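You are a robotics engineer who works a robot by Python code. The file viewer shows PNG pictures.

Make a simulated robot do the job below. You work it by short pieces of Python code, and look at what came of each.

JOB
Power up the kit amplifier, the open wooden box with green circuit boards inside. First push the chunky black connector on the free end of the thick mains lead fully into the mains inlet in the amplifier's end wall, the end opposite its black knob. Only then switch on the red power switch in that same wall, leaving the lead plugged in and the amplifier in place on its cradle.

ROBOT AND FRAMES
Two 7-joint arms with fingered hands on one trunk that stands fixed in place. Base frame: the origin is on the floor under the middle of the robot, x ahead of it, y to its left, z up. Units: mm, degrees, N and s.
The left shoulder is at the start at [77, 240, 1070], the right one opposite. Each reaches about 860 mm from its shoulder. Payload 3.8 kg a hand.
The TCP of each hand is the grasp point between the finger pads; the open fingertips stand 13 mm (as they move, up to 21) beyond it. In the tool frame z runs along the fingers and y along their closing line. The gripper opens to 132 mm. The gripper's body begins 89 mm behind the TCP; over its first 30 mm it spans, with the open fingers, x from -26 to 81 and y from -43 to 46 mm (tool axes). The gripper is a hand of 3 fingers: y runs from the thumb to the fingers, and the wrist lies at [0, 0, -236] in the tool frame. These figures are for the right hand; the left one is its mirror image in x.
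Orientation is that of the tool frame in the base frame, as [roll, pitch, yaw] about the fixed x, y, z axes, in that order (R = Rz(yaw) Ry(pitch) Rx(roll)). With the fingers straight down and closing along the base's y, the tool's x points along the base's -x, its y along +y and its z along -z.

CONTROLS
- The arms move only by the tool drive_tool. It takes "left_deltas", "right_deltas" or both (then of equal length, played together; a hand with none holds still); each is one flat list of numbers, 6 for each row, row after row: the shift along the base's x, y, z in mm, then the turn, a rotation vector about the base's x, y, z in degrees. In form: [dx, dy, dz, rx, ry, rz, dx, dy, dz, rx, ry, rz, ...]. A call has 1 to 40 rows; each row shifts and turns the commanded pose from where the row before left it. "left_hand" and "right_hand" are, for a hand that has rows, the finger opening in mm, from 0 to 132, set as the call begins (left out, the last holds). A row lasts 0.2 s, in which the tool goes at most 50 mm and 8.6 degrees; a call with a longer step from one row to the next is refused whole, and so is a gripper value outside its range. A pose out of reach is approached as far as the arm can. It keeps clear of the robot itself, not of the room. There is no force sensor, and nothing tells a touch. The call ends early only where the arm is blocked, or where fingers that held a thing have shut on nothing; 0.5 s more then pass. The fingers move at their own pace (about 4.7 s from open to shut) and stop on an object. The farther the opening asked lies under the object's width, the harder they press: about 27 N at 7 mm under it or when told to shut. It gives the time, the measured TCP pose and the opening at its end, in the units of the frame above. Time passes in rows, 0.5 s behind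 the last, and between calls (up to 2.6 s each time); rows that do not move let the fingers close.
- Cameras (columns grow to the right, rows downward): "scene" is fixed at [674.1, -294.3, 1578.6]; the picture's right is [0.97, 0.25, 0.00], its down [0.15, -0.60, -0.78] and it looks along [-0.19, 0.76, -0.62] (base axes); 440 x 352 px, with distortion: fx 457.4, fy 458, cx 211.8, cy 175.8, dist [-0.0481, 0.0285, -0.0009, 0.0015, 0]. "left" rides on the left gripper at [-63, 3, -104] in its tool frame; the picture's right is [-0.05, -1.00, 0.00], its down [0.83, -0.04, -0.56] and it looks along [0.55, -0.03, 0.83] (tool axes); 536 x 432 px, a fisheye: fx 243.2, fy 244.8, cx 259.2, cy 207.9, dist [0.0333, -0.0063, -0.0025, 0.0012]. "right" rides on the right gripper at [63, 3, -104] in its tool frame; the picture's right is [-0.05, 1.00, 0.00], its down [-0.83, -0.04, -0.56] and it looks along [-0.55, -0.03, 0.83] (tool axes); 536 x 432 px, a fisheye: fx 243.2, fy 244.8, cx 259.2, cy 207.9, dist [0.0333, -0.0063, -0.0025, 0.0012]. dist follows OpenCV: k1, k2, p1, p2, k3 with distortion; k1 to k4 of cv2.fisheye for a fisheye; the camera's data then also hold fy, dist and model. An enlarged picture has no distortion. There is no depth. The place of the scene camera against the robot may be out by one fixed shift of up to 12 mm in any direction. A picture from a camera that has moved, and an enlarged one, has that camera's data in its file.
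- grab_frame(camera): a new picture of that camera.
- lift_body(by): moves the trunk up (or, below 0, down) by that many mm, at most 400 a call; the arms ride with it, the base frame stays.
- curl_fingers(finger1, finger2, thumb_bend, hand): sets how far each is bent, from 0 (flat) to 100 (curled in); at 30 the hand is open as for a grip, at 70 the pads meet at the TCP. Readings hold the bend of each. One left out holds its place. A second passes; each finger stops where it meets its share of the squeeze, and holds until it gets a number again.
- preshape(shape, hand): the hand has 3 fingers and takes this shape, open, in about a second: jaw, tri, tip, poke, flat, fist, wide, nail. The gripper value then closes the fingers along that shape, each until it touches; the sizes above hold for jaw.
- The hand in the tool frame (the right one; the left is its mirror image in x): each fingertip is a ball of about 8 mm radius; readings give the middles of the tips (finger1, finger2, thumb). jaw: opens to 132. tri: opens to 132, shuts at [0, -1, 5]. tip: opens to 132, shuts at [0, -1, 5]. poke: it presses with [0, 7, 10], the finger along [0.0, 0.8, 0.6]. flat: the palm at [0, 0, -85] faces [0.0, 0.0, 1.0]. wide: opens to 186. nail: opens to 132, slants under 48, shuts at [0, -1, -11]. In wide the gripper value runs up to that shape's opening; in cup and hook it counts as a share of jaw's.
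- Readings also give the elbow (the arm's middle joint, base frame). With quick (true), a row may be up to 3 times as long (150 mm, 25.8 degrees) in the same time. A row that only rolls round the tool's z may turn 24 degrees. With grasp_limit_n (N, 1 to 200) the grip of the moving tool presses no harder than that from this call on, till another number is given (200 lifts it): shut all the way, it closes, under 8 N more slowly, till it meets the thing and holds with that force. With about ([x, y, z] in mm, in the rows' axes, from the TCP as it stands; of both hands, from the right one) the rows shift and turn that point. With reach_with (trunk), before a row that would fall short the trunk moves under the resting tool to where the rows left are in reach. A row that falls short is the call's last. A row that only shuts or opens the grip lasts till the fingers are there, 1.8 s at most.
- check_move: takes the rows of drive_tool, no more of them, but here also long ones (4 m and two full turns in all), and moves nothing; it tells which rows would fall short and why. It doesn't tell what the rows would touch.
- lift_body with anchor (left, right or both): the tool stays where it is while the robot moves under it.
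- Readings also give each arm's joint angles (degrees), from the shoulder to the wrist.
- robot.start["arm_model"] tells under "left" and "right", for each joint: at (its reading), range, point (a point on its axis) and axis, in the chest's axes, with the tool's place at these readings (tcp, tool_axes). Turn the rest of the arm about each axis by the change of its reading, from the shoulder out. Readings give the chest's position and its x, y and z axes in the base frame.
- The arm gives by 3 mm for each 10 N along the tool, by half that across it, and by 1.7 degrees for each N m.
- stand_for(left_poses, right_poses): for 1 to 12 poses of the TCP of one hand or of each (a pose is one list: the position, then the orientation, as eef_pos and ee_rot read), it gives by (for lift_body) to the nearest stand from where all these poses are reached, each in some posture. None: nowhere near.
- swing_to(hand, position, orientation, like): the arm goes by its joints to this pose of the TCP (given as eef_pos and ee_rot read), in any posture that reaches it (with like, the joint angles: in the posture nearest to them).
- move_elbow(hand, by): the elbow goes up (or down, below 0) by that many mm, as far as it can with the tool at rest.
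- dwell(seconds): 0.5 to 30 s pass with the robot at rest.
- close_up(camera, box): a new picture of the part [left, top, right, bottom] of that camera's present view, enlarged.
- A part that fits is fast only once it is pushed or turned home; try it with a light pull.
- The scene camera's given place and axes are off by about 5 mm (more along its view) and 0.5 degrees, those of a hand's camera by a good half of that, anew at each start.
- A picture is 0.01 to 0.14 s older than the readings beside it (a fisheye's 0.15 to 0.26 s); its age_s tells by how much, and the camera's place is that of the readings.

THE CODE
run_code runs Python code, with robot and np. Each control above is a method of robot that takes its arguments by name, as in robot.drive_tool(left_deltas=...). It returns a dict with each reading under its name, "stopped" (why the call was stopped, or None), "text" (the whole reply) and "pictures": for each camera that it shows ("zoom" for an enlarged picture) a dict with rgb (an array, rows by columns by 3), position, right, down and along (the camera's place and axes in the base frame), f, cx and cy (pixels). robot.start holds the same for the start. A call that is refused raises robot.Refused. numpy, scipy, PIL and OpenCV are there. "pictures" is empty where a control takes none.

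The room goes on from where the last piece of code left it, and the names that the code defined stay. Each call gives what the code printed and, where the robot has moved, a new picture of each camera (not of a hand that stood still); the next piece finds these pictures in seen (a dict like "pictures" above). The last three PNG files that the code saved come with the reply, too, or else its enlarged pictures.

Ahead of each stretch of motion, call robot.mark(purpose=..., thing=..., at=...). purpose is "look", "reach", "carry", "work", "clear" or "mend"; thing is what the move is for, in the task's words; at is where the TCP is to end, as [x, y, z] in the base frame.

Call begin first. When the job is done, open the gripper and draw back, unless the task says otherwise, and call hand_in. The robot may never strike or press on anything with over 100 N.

Request:
begin()

```text
The code runs in /workdir/runs/start0.
time: 0.0
left_eef_pos: [280.9, 337.9, 1198.0]
left_ee_rot: [-180.0, 0.0, -180.0]
left_opening: 131.7
left_shape: jaw
left_bend: [30.0, 30.0, 30.0]
left_fingertips: [[-12.3, 74.1, 5.1], [11.5, 74.0, 4.3], [-0.5, -74.9, 4.1]]
left_joint angles: [55.3, 133.0, 13.8, 104.3, -35.4, 115.2, -52.2]
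left_elbow: [68.1, 481.9, 1284.7]
right_eef_pos: [367.7, 54.9, 1108.3]
right_ee_rot: [179.9, 0.0, 180.0]
right_opening: 131.9
right_shape: jaw
right_bend: [30.0, 30.0, 30.0]
right_fingertips: [[12.0, 73.8, 4.7], [-12.2, 74.6, 4.7], [-0.2, -75.4, 3.8]]
right_joint angles: [133.1, 29.9, -50.5, 91.8, 111.3, -115.2, 10.3]
right_elbow: [387.1, -213.1, 1208.1]
trunk travel left (down, up): [-380.0, 102.0]
chest position: [39.5, 0.2, 1078.8]
chest axes: [[0.8967, 0.0004, -0.4427], [-0.0004, 1.0, 0.0], [0.4427, 0.0002, 0.8967]]
at 0 s; pictures: scene, right, left
```

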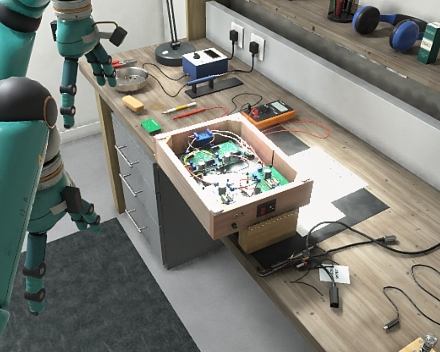

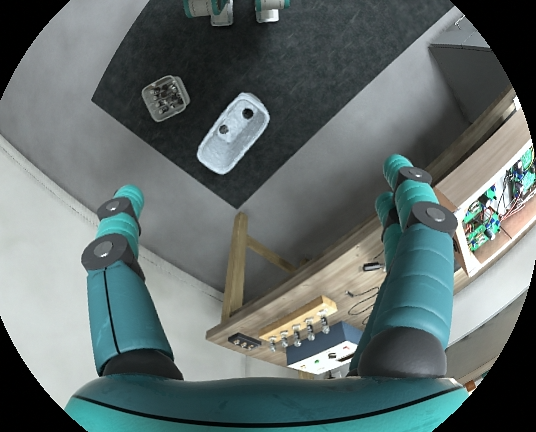

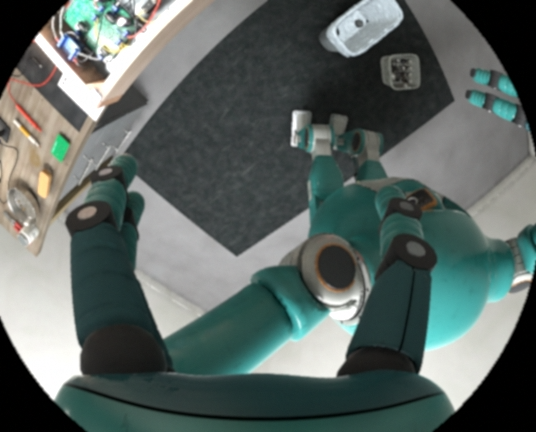

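```python
print(robot.start.keys())
print(robot.start['arm_model'])
for k,v in robot.start['pictures'].items():
    print(k,{a:b for a,b in v.items() if a!='rgb'})
z1=robot.close_up(camera='scene',box=[200,170,320,266])
z2=robot.close_up(camera='scene',box=[250,200,440,352])
z3=robot.close_up(camera='scene',box=[140,100,330,252])
print(z1['text'])
print({a:b for a,b in z1['pictures']['zoom'].items() if a!='rgb'}, z1['pictures']['zoom']['rgb'].shape)
```

```text
dict_keys(['stopped', 'text', 'time', 'left_eef_pos', 'left_ee_rot', 'left_opening', 'left_shape', 'left_bend', 'left_fingertips', 'left_joint angles', 'left_elbow', 'right_eef_pos', 'right_ee_rot', 'right_opening', 'right_shape', 'right_bend', 'right_fingertips', 'right_joint angles', 'right_elbow', 'trunk travel left (down, up)', 'chest position', 'chest axes', 'pictures', 'arm_model'])
{'left': {'at': [55.29, 132.99, 13.84, 104.33, -35.41, 115.16, -52.16], 'range': [[-66.0, 170.0], [-23.0, 147.0], [-147.0, 147.0], [2.0, 144.0], [-164.0, 164.0], [-115.0, 115.0], [-172.0, 172.0]], 'point': [[20.0, 173.9, 0.0], [36.8, 240.3, 8.4], [2.2, 316.4, 57.0], [-67.5, 483.0, 195.6], [-31.9, 450.0, 282.7], [59.8, 337.7, 424.0], [84.1, 337.7, 374.7]], 'axis': [[0.0, -0.9553, -0.2955], [0.5695, -0.2429, 0.7853], [0.3578, -0.7868, -0.5029], [0.8548, 0.4928, -0.1628], [-0.4528, 0.5548, -0.698], [0.5496, 0.7901, 0.2714], [-0.4429, 0.0001, 0.8966]], 'slides': [False, False, False, False, False, False, False], 'tcp': [164.5, 337.7, 212.1], 'tool_axes': [[-0.8966, -0.0006, -0.4429], [-0.0005, 1.0, -0.0004], [0.4429, -0.0001, -0.8966]]}, 'right': {'at': [133.14, 29.93, -50.51, 91.84, 111.29, -115.17, 10.29], 'range': [[-66.0, 170.0], [-23.0, 147.0], [-147.0, 147.0], [2.0, 144.0], [-164.0, 164.0], [-115.0, 115.0], [-172.0, 172.0]], 'point':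 [[20.0, -173.9, 0.0], [34.9, -232.8, 32.8], [103.7, -234.1, 100.7], [255.2, -210.8, 269.1], [244.2, -125.6, 319.6], [176.7, 54.7, 382.2], [201.1, 54.7, 332.9]], 'axis': [[0.0, -0.9553, 0.2955], [0.6838, -0.2156, -0.6971], [0.7117, -0.0136, 0.7023], [-0.63, -0.4545, 0.6297], [-0.3333, 0.8906, 0.3093], [0.8823, 0.1789, 0.4354], [0.4426, -0.0004, -0.8967]], 'slides': [False, False, False, False, False, False, False], 'tcp': [281.3, 54.6, 170.3], 'tool_axes': [[-0.8967, -0.0002, -0.4426], [-0.0001, 1.0, -0.0004], [0.4426, -0.0004, -0.8967]]}}
scene {'position': array([ 674.1, -294.3, 1578.6]), 'right': array([0.9692, 0.2462, 0.    ]), 'down': array([ 0.1535, -0.6043, -0.7818]), 'along': array([-0.1925,  0.7578, -0.6235]), 'f': 457.4, 'cx': 211.8, 'cy': 175.8, 'fy': 458.0, 'dist': array([-0.0481,  0.0285, -0.0009,  0.0015,  0.    ]), 'model': 'radial', 'age_s': 0.112}
right {'position': array([ 305.7,   58.3, 1211.5]), 'right': array([ 0.0518,  0.9987, -0.0022]), 'down': array([ 0.8304, -0.0419,  0.5555]), 'along': array([ 0.5548, -0.0306, -0.8315]), 'f': 243.2, 'cx': 259.2, 'cy': 207.9, 'fy': 244.8, 'dist': array([ 0.0333, -0.0063, -0.0025,  0.0012]), 'model': 'fisheye', 'age_s': 0.238}
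left {'position': array([ 343.5,  339.7, 1300.9]), 'right': array([ 0.0523, -0.9986,  0.0014]), 'down': array([-0.8307, -0.0426,  0.5551]), 'along': array([-0.5543, -0.0302, -0.8318]), 'f': 243.2, 'cx': 259.2, 'cy': 207.9, 'fy': 244.8, 'dist': array([ 0.0333, -0.0063, -0.0025,  0.0012]), 'model': 'fisheye', 'age_s': 0.222}
3.64 times; it has an f, cx and cy of its own
{'position': array([ 674.1, -294.3, 1578.6]), 'right': array([0.9692, 0.2462, 0.    ]), 'down': array([ 0.1535, -0.6043, -0.7818]), 'along': array([-0.1925,  0.7578, -0.6235]), 'f': 1666.2, 'cx': 43.7, 'cy': 20.9, 'age_s': 0.112} (351, 440, 3)
at 0 s; pictures: 002_zoom.png, 003_zoom.png, 004_zoom.png
```

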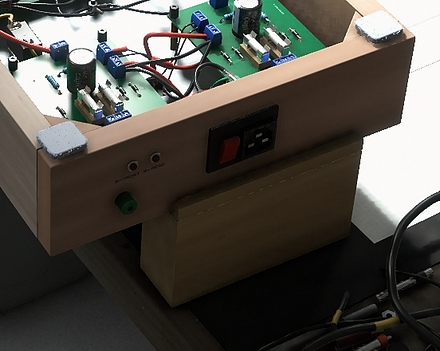

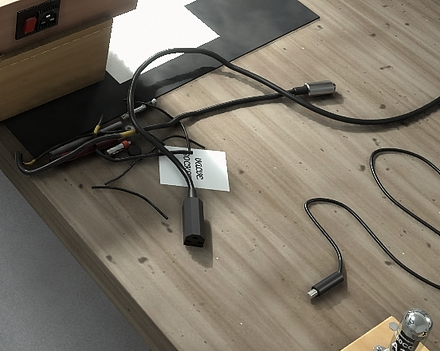

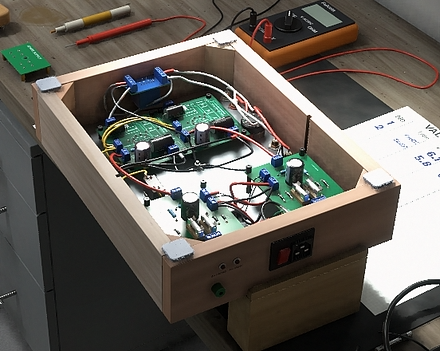

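```python
from PIL import Image
import cv2
def save(p,name,scale=2,gamma=1.0):
    im=p['rgb'] if isinstance(p,dict) else p
    im=(255*(im/255.0)**gamma).astype(np.uint8)
    im=cv2.resize(im,None,fx=scale,fy=scale,interpolation=cv2.INTER_CUBIC)
    Image.fromarray(im).save(name)
zi=robot.close_up(camera='scene',box=[240,188,295,232])['pictures']['zoom']
zp=robot.close_up(camera='scene',box=[305,268,365,316])['pictures']['zoom']
save(zi,'a.png',2,0.6);save(zp,'b.png',2,0.6)
save(robot.start['pictures']['scene'],'c.png',3,0.8)
for z in (zi,zp): print({a:b for a,b in z.items() if a!='rgb'})
```

```text
{'position': array([ 674.1, -294.3, 1578.6]), 'right': array([0.9692, 0.2462, 0.    ]), 'down': array([ 0.1535, -0.6043, -0.7818]), 'along': array([-0.1925,  0.7578, -0.6235]), 'f': 3640.0, 'cx': -223.9, 'cy': -97.2, 'age_s': 0.112}
{'position': array([ 674.1, -294.3, 1578.6]), 'right': array([0.9692, 0.2462, 0.    ]), 'down': array([ 0.1535, -0.6043, -0.7818]), 'along': array([-0.1925,  0.7578, -0.6235]), 'f': 3286.1, 'cx': -670.3, 'cy': -664.4, 'age_s': 0.112}
at 0 s; pictures: a.png, b.png, c.png
```

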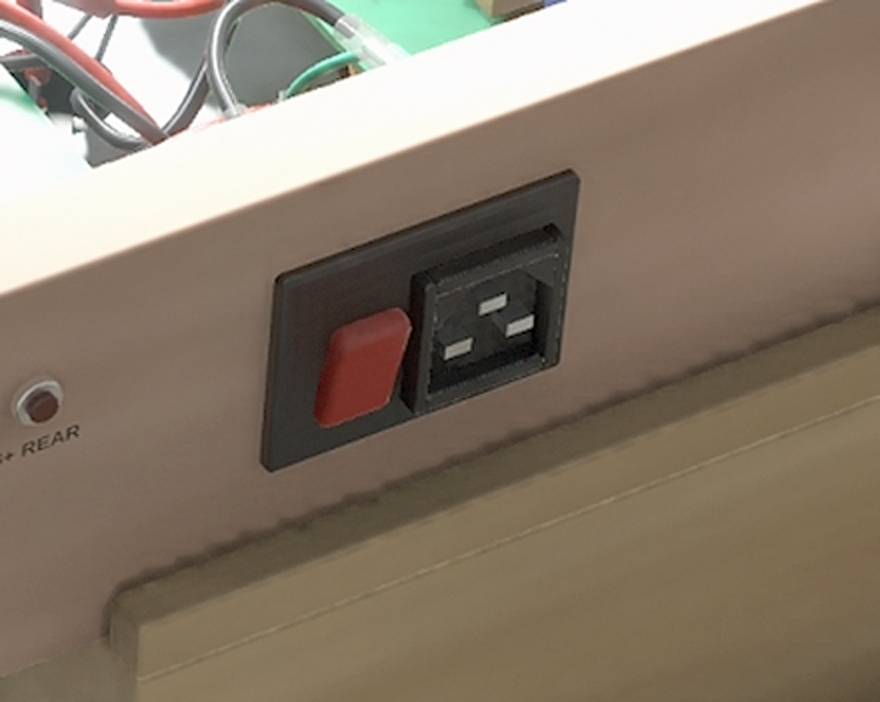

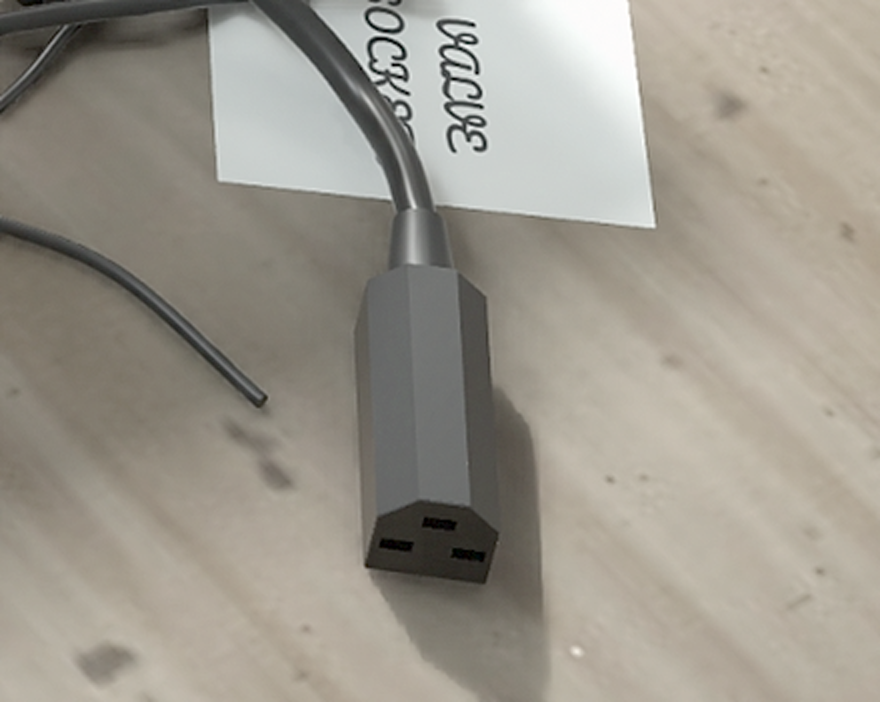

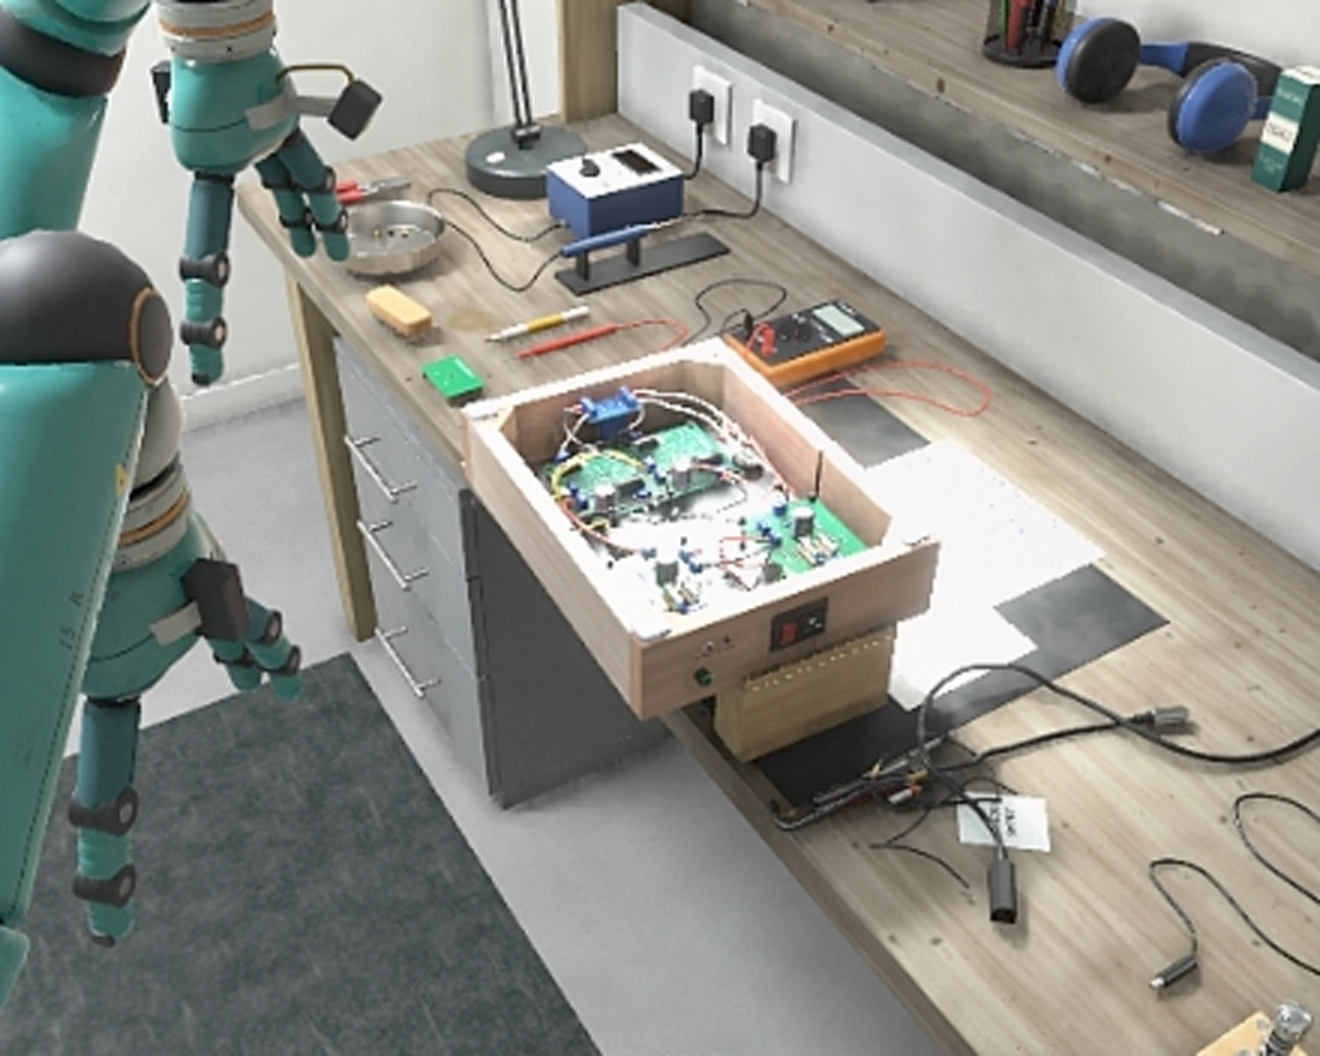

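```python
zr1=robot.close_up(camera='right',box=[330,220,430,320])['pictures']['zoom']
zr2=robot.close_up(camera='right',box=[400,90,536,300])['pictures']['zoom']
zl1=robot.close_up(camera='left',box=[10,0,220,170])['pictures']['zoom']
save(zr1,'a.png',2,0.8);save(zr2,'b.png',2,0.9);save(zl1,'c.png',2,1)
for z in (zr1,zr2,zl1): print({a:b for a,b in z.items() if a!='rgb'},z['rgb'].shape)
```

```text
{'position': array([ 305.7,   58.3, 1211.5]), 'right': array([ 0.0518,  0.9987, -0.0022]), 'down': array([ 0.8304, -0.0419,  0.5555]), 'along': array([ 0.5548, -0.0306, -0.8315]), 'f': 887.7, 'cx': -265.4, 'cy': -16.1, 'age_s': 0.238} (536, 536, 3)
{'position': array([ 305.7,   58.3, 1211.5]), 'right': array([ 0.0518,  0.9987, -0.0022]), 'down': array([ 0.8304, -0.0419,  0.5555]), 'along': array([ 0.5548, -0.0306, -0.8315]), 'f': 125.0, 'cx': 267.8, 'cy': 267.8, 'age_s': 0.238} (536, 536, 3)
{'position': array([ 343.5,  339.7, 1300.9]), 'right': array([ 0.0523, -0.9986,  0.0014]), 'down': array([-0.8307, -0.0426,  0.5551]), 'along': array([-0.5543, -0.0302, -0.8318]), 'f': 269.7, 'cx': 578.2, 'cy': 578.2, 'age_s': 0.222} (536, 536, 3)
at 0 s; pictures: a.png, b.png, c.png
```

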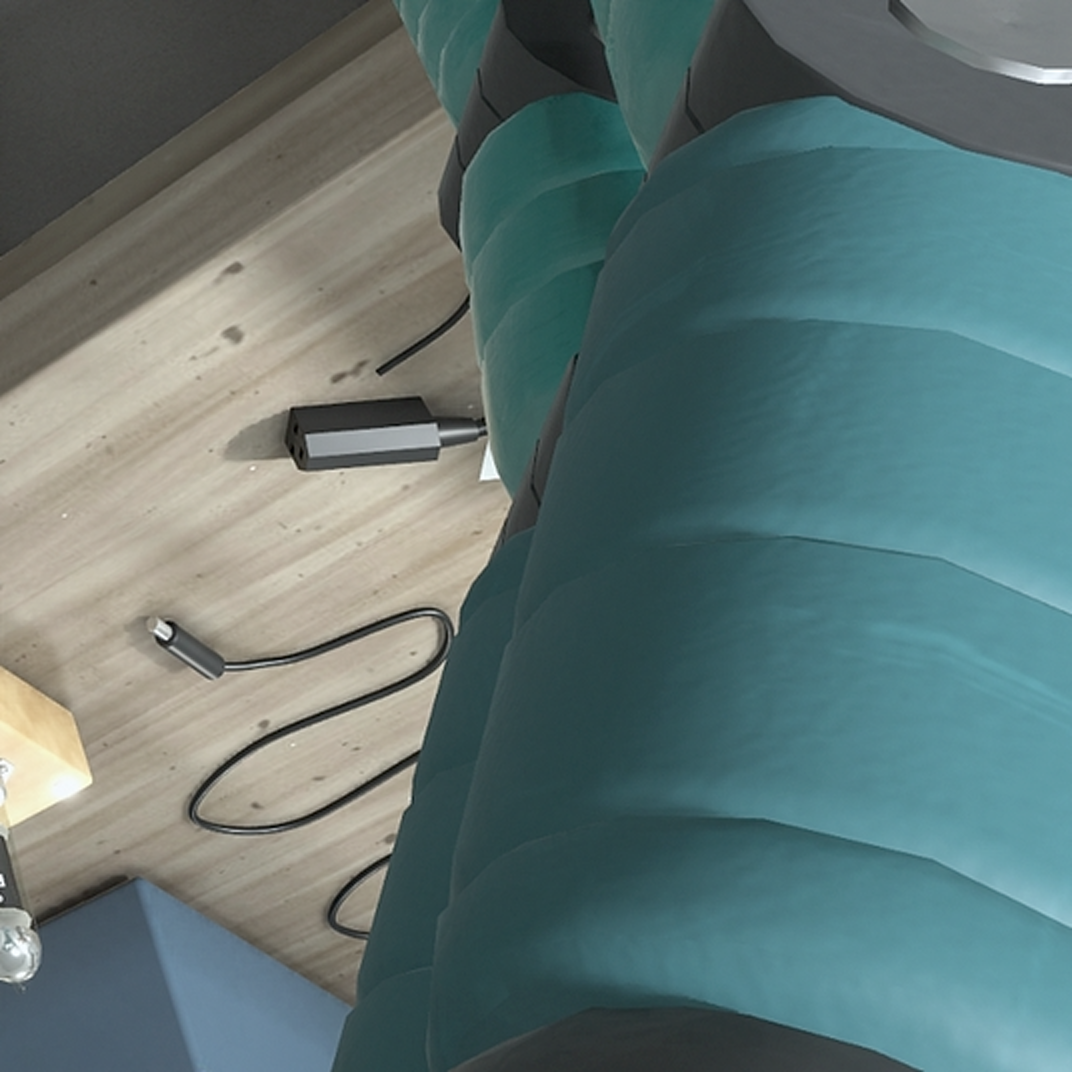

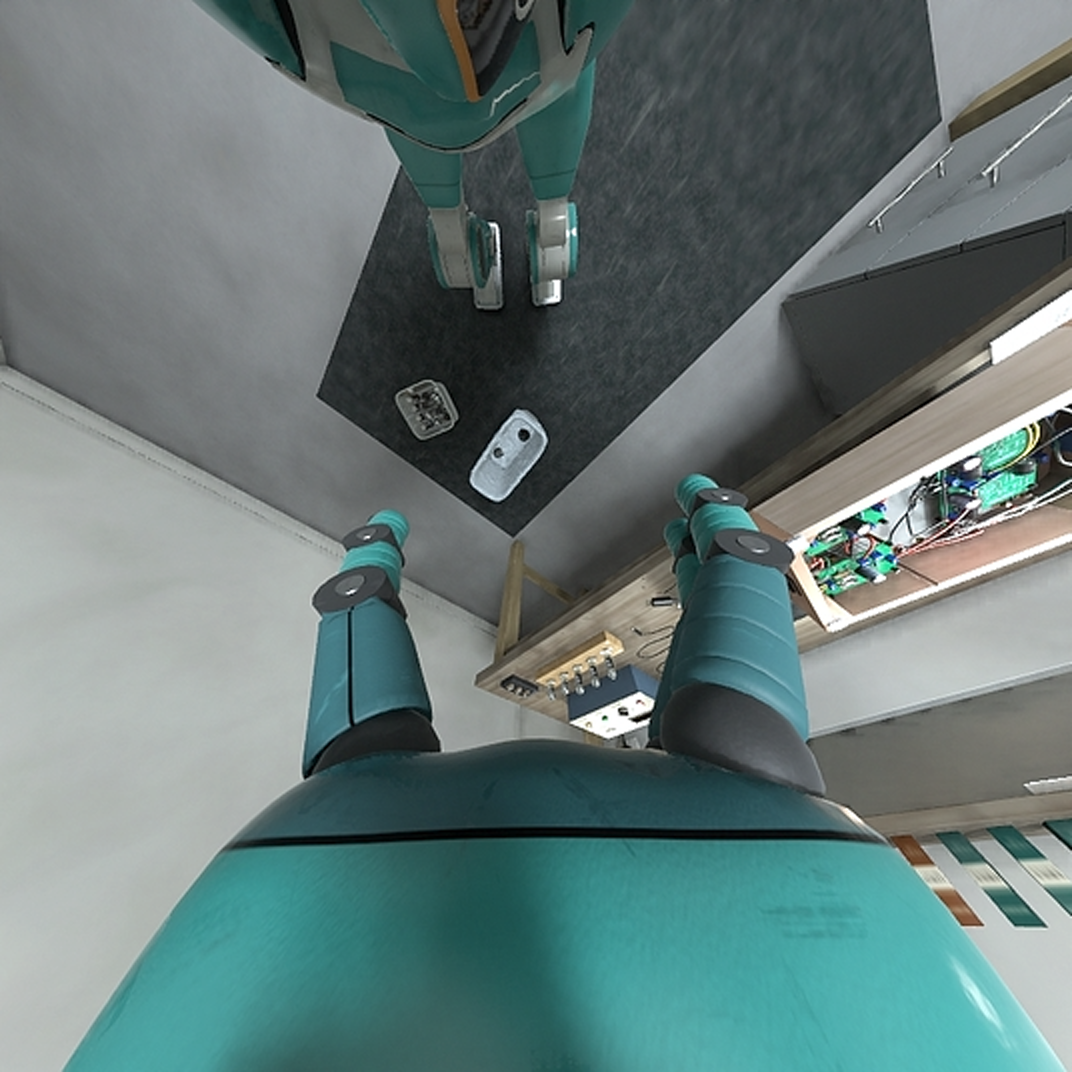

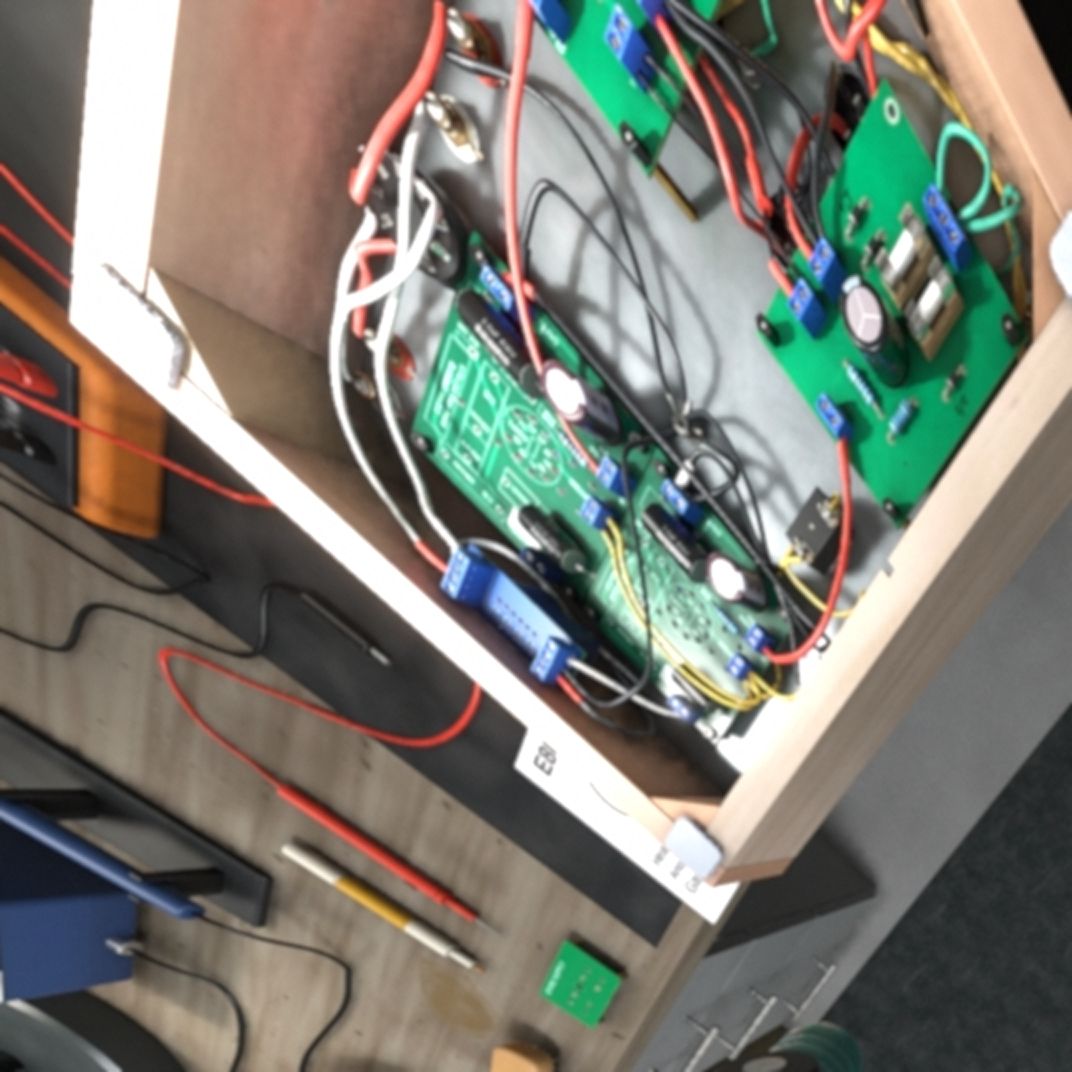

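```python
from scipy.spatial.transform import Rotation as Rot
np.set_printoptions(precision=2,suppress=True)
def ray(p,U,V,s=1):
    u=(U+0.5)/s-0.5; v=(V+0.5)/s-0.5
    f=p['f'];fy=p.get('fy',f)
    K=np.array([[f,0,p['cx']],[0,fy,p['cy']],[0,0,1.]])
    m=p.get('model')
    if m=='fisheye':
        x,y=cv2.fisheye.undistortPoints(np.array([[[u,v]]],float),K,np.array(p['dist'],float))[0,0]
    elif m=='radial':
        x,y=cv2.undistortPoints(np.array([[[u,v]]],float),K,np.array(p['dist'],float))[0,0]
    else:
        x=(u-p['cx'])/f;y=(v-p['cy'])/fy
    d=x*np.array(p['right'])+y*np.array(p['down'])+np.array(p['along'])
    return np.array(p['position'],float),d/np.linalg.norm(d)
def proj(p,X,s=1):
    X=np.atleast_2d(np.array(X,float))-p['position']
    c=X@np.linalg.inv(np.array([p['right'],p['down'],p['along']]))
    f=p['f'];fy=p.get('fy',f)
    K=np.array([[f,0,p['cx']],[0,fy,p['cy']],[0,0,1.]])
    m=p.get('model')
    if m=='fisheye':
        uv=cv2.fisheye.projectPoints(c[None],np.zeros(3),np.zeros(3),K,np.array(p['dist'],float))[0][0]
    elif m=='radial':
        uv=cv2.projectPoints(c,np.zeros(3),np.zeros(3),K,np.array(p['dist'],float))[0][:,0]
    else:
        uv=np.c_[f*c[:,0]/c[:,2]+p['cx'],fy*c[:,1]/c[:,2]+p['cy']]
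    return (uv+0.5)*s-0.5
def tri(*rays):
    A=np.zeros((3,3));b=np.zeros(3)
    for o,d in rays:
        M=np.eye(3)-np.outer(d,d);A+=M;b+=M@o
    X=np.linalg.solve(A,b)
    return X,[round(float(np.linalg.norm(np.cross(X-o,d))),1) for o,d in rays]
def onz(r,z):
    o,d=r;return o+d*(z-o[2])/d[2]
S0=robot.start['pictures']
print('spot',tri(ray(zp,576,651,2),ray(zr1,253,468,2)))
print('wire',tri(ray(zp,263,402,2),ray(zr1,379,372,2)))
print('plug front bl',tri(ray(zp,365,567,2),ray(zr1,290,408,2)))
print('plug back bl',tri(ray(zp,355,330,2),ray(zr1,421,397,2)))
print('plug front l shoulder',tri(ray(zp,378,514,2),ray(zr1,304,433,2)))
print('plug back l shoulder',tri(ray(zp,370,280,2),ray(zr1,437,422,2)))
print('plug front tl',tri(ray(zp,418,499,2),ray(zr1,307,458,2)))
print('plug back tl',tri(ray(zp,408,264,2),ray(zr1,440,447,2)))
print('plug front tr',tri(ray(zp,470,505,2),ray(zr1,305,470,2)))
z3p=z3['pictures']['zoom'];z1p=z1['pictures']['zoom']
print('foot far-left',tri(ray(z3p,48,84),ray(zl1,694,848,2)))
print('foot far-right',tri(ray(z3p,224,38),ray(zl1,140,320,2)))
print('green pcb',tri(ray(z3p,26,58),ray(zl1,582,982,2)))
print('probe tip',tri(ray(z3p,77,44),ray(zl1,474,917,2)))
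print('near-left corner',tri(ray(z1p,50,166),ray(zr2,790,540,2)))
print('near-right corner',tri(ray(z1p,416,36),ray(zr2,830,631,2)))
zr3=robot.close_up(camera='right',box=[435,190,495,280])['pictures']['zoom']
zl2=robot.close_up(camera='left',box=[130,0,220,60])['pictures']['zoom']
save(zr3,'a.png',2,0.9);save(zl2,'b.png',2,0.9)
save(z1p,'c.png',3,0.7)
```

```text
spot (array([798.6 , 297.89, 798.46]), [3.2, 3.2])
wire (array([754.04, 330.25, 797.85]), [3.4, 3.4])
plug front bl (array([769.59, 304.71, 798.25]), [3.1, 3.1])
plug back bl (array([766.16, 346.39, 798.15]), [3.7, 3.7])
plug front l shoulder (array([769.51, 305.3 , 809.3 ]), [2.9, 2.9])
plug back l shoulder (array([766.52, 347.12, 808.72]), [3.6, 3.6])
plug front tl (array([773.99, 304.5 , 815.69]), [3.1, 3.1])
plug back tl (array([770.89, 346.11, 815.25]), [3.7, 3.7])
plug front tr (array([781.11, 305.84, 814.74]), [3.0, 3.0])
foot far-left (array([305.47, 616.16, 929.6 ]), [2.4, 2.4])
foot far-right (array([478.9 , 748.59, 938.7 ]), [0.7, 0.7])
green pcb (array([171.08, 876.66, 783.46]), [2.2, 2.2])
probe tip (array([218.42, 964.69, 762.16]), [0.2, 0.2])
near-left corner (array([508.75, 372.88, 936.7 ]), [8.3, 8.3])
near-right corner (array([698.43, 528.18, 944.45]), [6.7, 6.7])
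at 0 s; pictures: a.png, b.png, c.png
```

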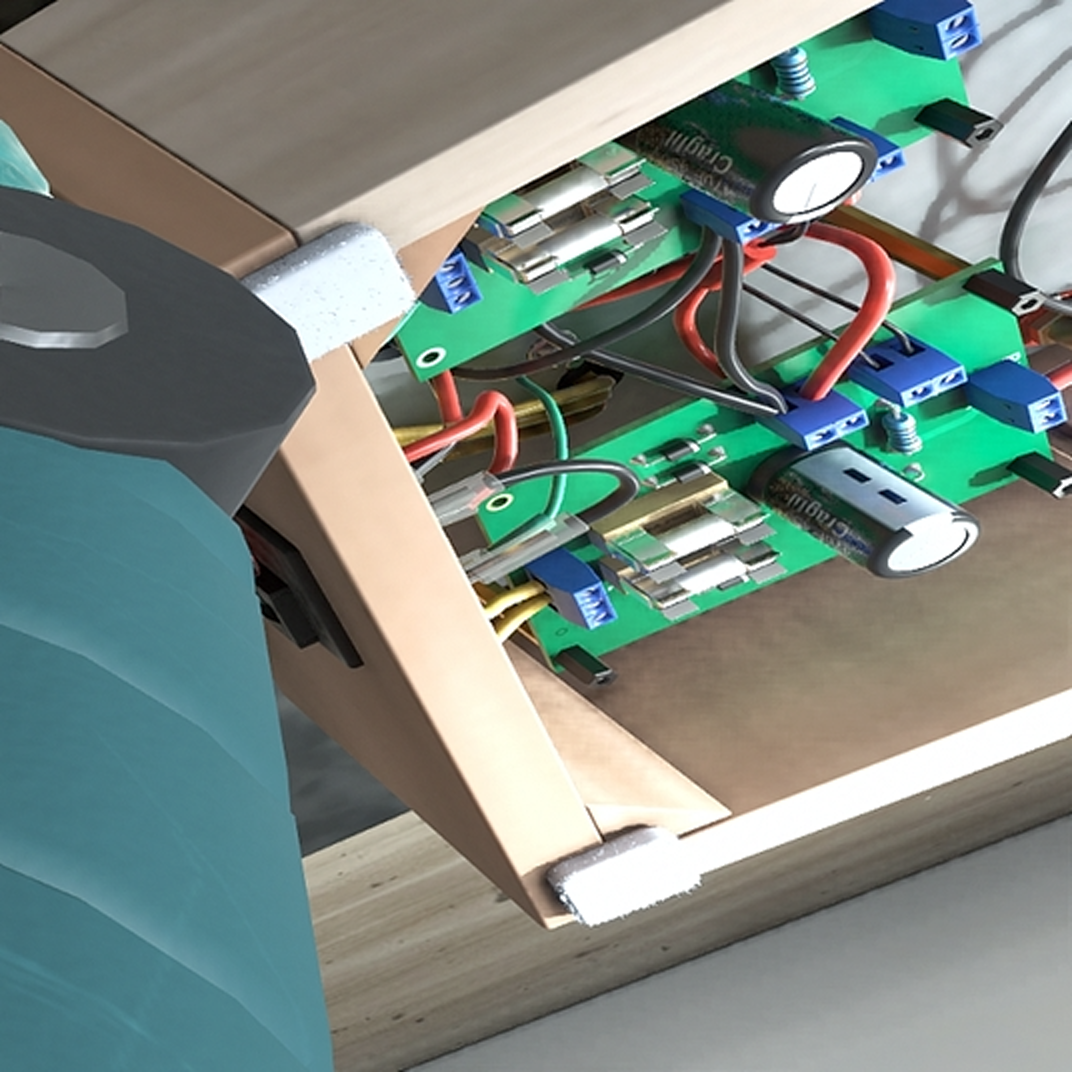

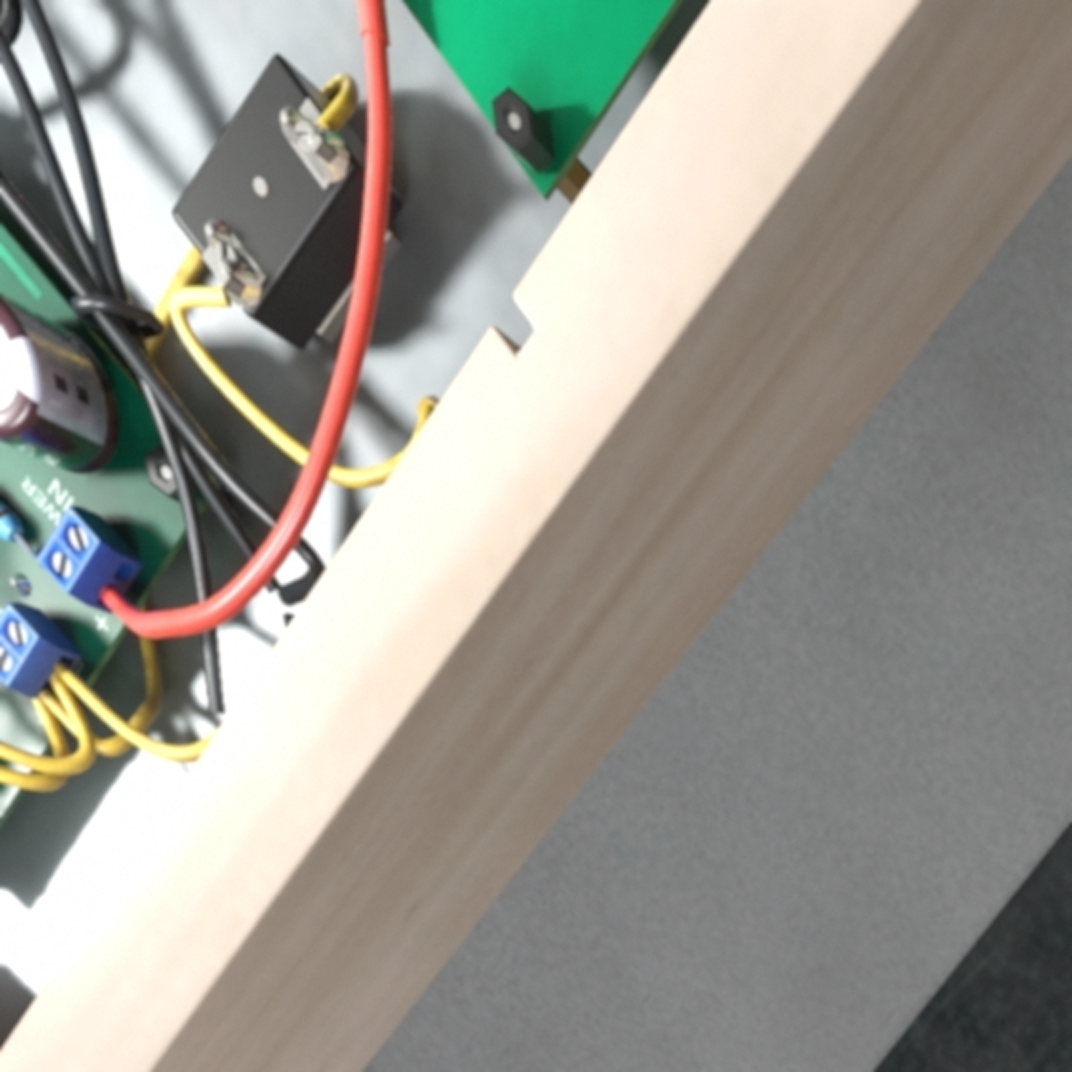

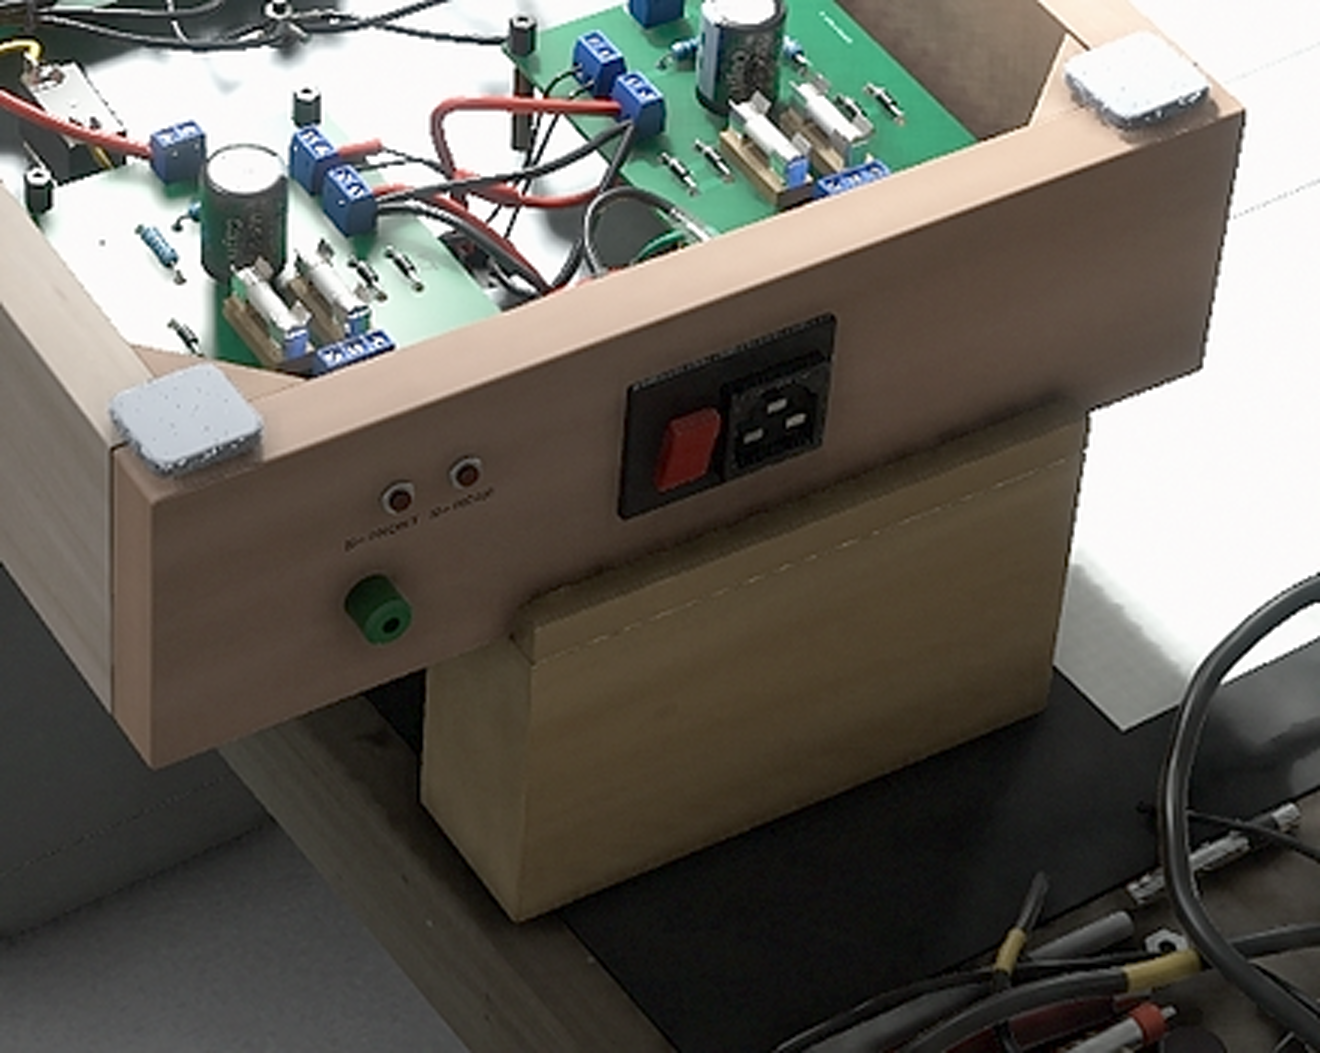

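```python
def cu(cam,box): return robot.close_up(camera=cam,box=[int(round(b)) for b in box])['pictures']['zoom']
def Rm(rpy): return Rot.from_euler('xyz',rpy,degrees=True).as_matrix()
def tips(r,h):
    return np.array(r[h+'_fingertips'])@Rm(r[h+'_ee_rot']).T+np.array(r[h+'_eef_pos'])
def overlay(p,pts,name,scale=2,gamma=0.8,lines=None,rad=None):
    im=(255*(p['rgb']/255.0)**gamma).astype(np.uint8)
    im=cv2.resize(im,None,fx=scale,fy=scale,interpolation=cv2.INTER_CUBIC).copy()
    if pts is not None and len(pts):
        uv=proj(p,pts,scale)
        for X,q in zip(pts,uv):
            if abs(q).max()>1e4: continue
            cv2.drawMarker(im,tuple(int(round(a)) for a in q),(255,0,255),cv2.MARKER_CROSS,9,1)
            if rad:
                rr=rad*p['f']*scale/((np.array(X)-p['position'])@p['along'])
                cv2.circle(im,tuple(int(round(a)) for a in q),int(rr),(255,0,255),1)
    for L in (lines or []):
        uv=proj(p,L,scale)
        cv2.polylines(im,[np.round(uv*16).astype(np.int32)],False,(255,255,0),1,cv2.LINE_AA,4)
    Image.fromarray(im).save(name)
zsr=cu('scene',[5,190,125,325]);zsl=cu('scene',[45,40,135,135])
overlay(zsr,tips(robot.start,'right'),'a.png',3,rad=8);overlay(zsl,tips(robot.start,'left'),'b.png',3,rad=8)
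overlay(S0['right'],tips(robot.start,'right'),'c.png',2,rad=8)
```

```text
at 0 s; pictures: a.png, b.png, c.png
```

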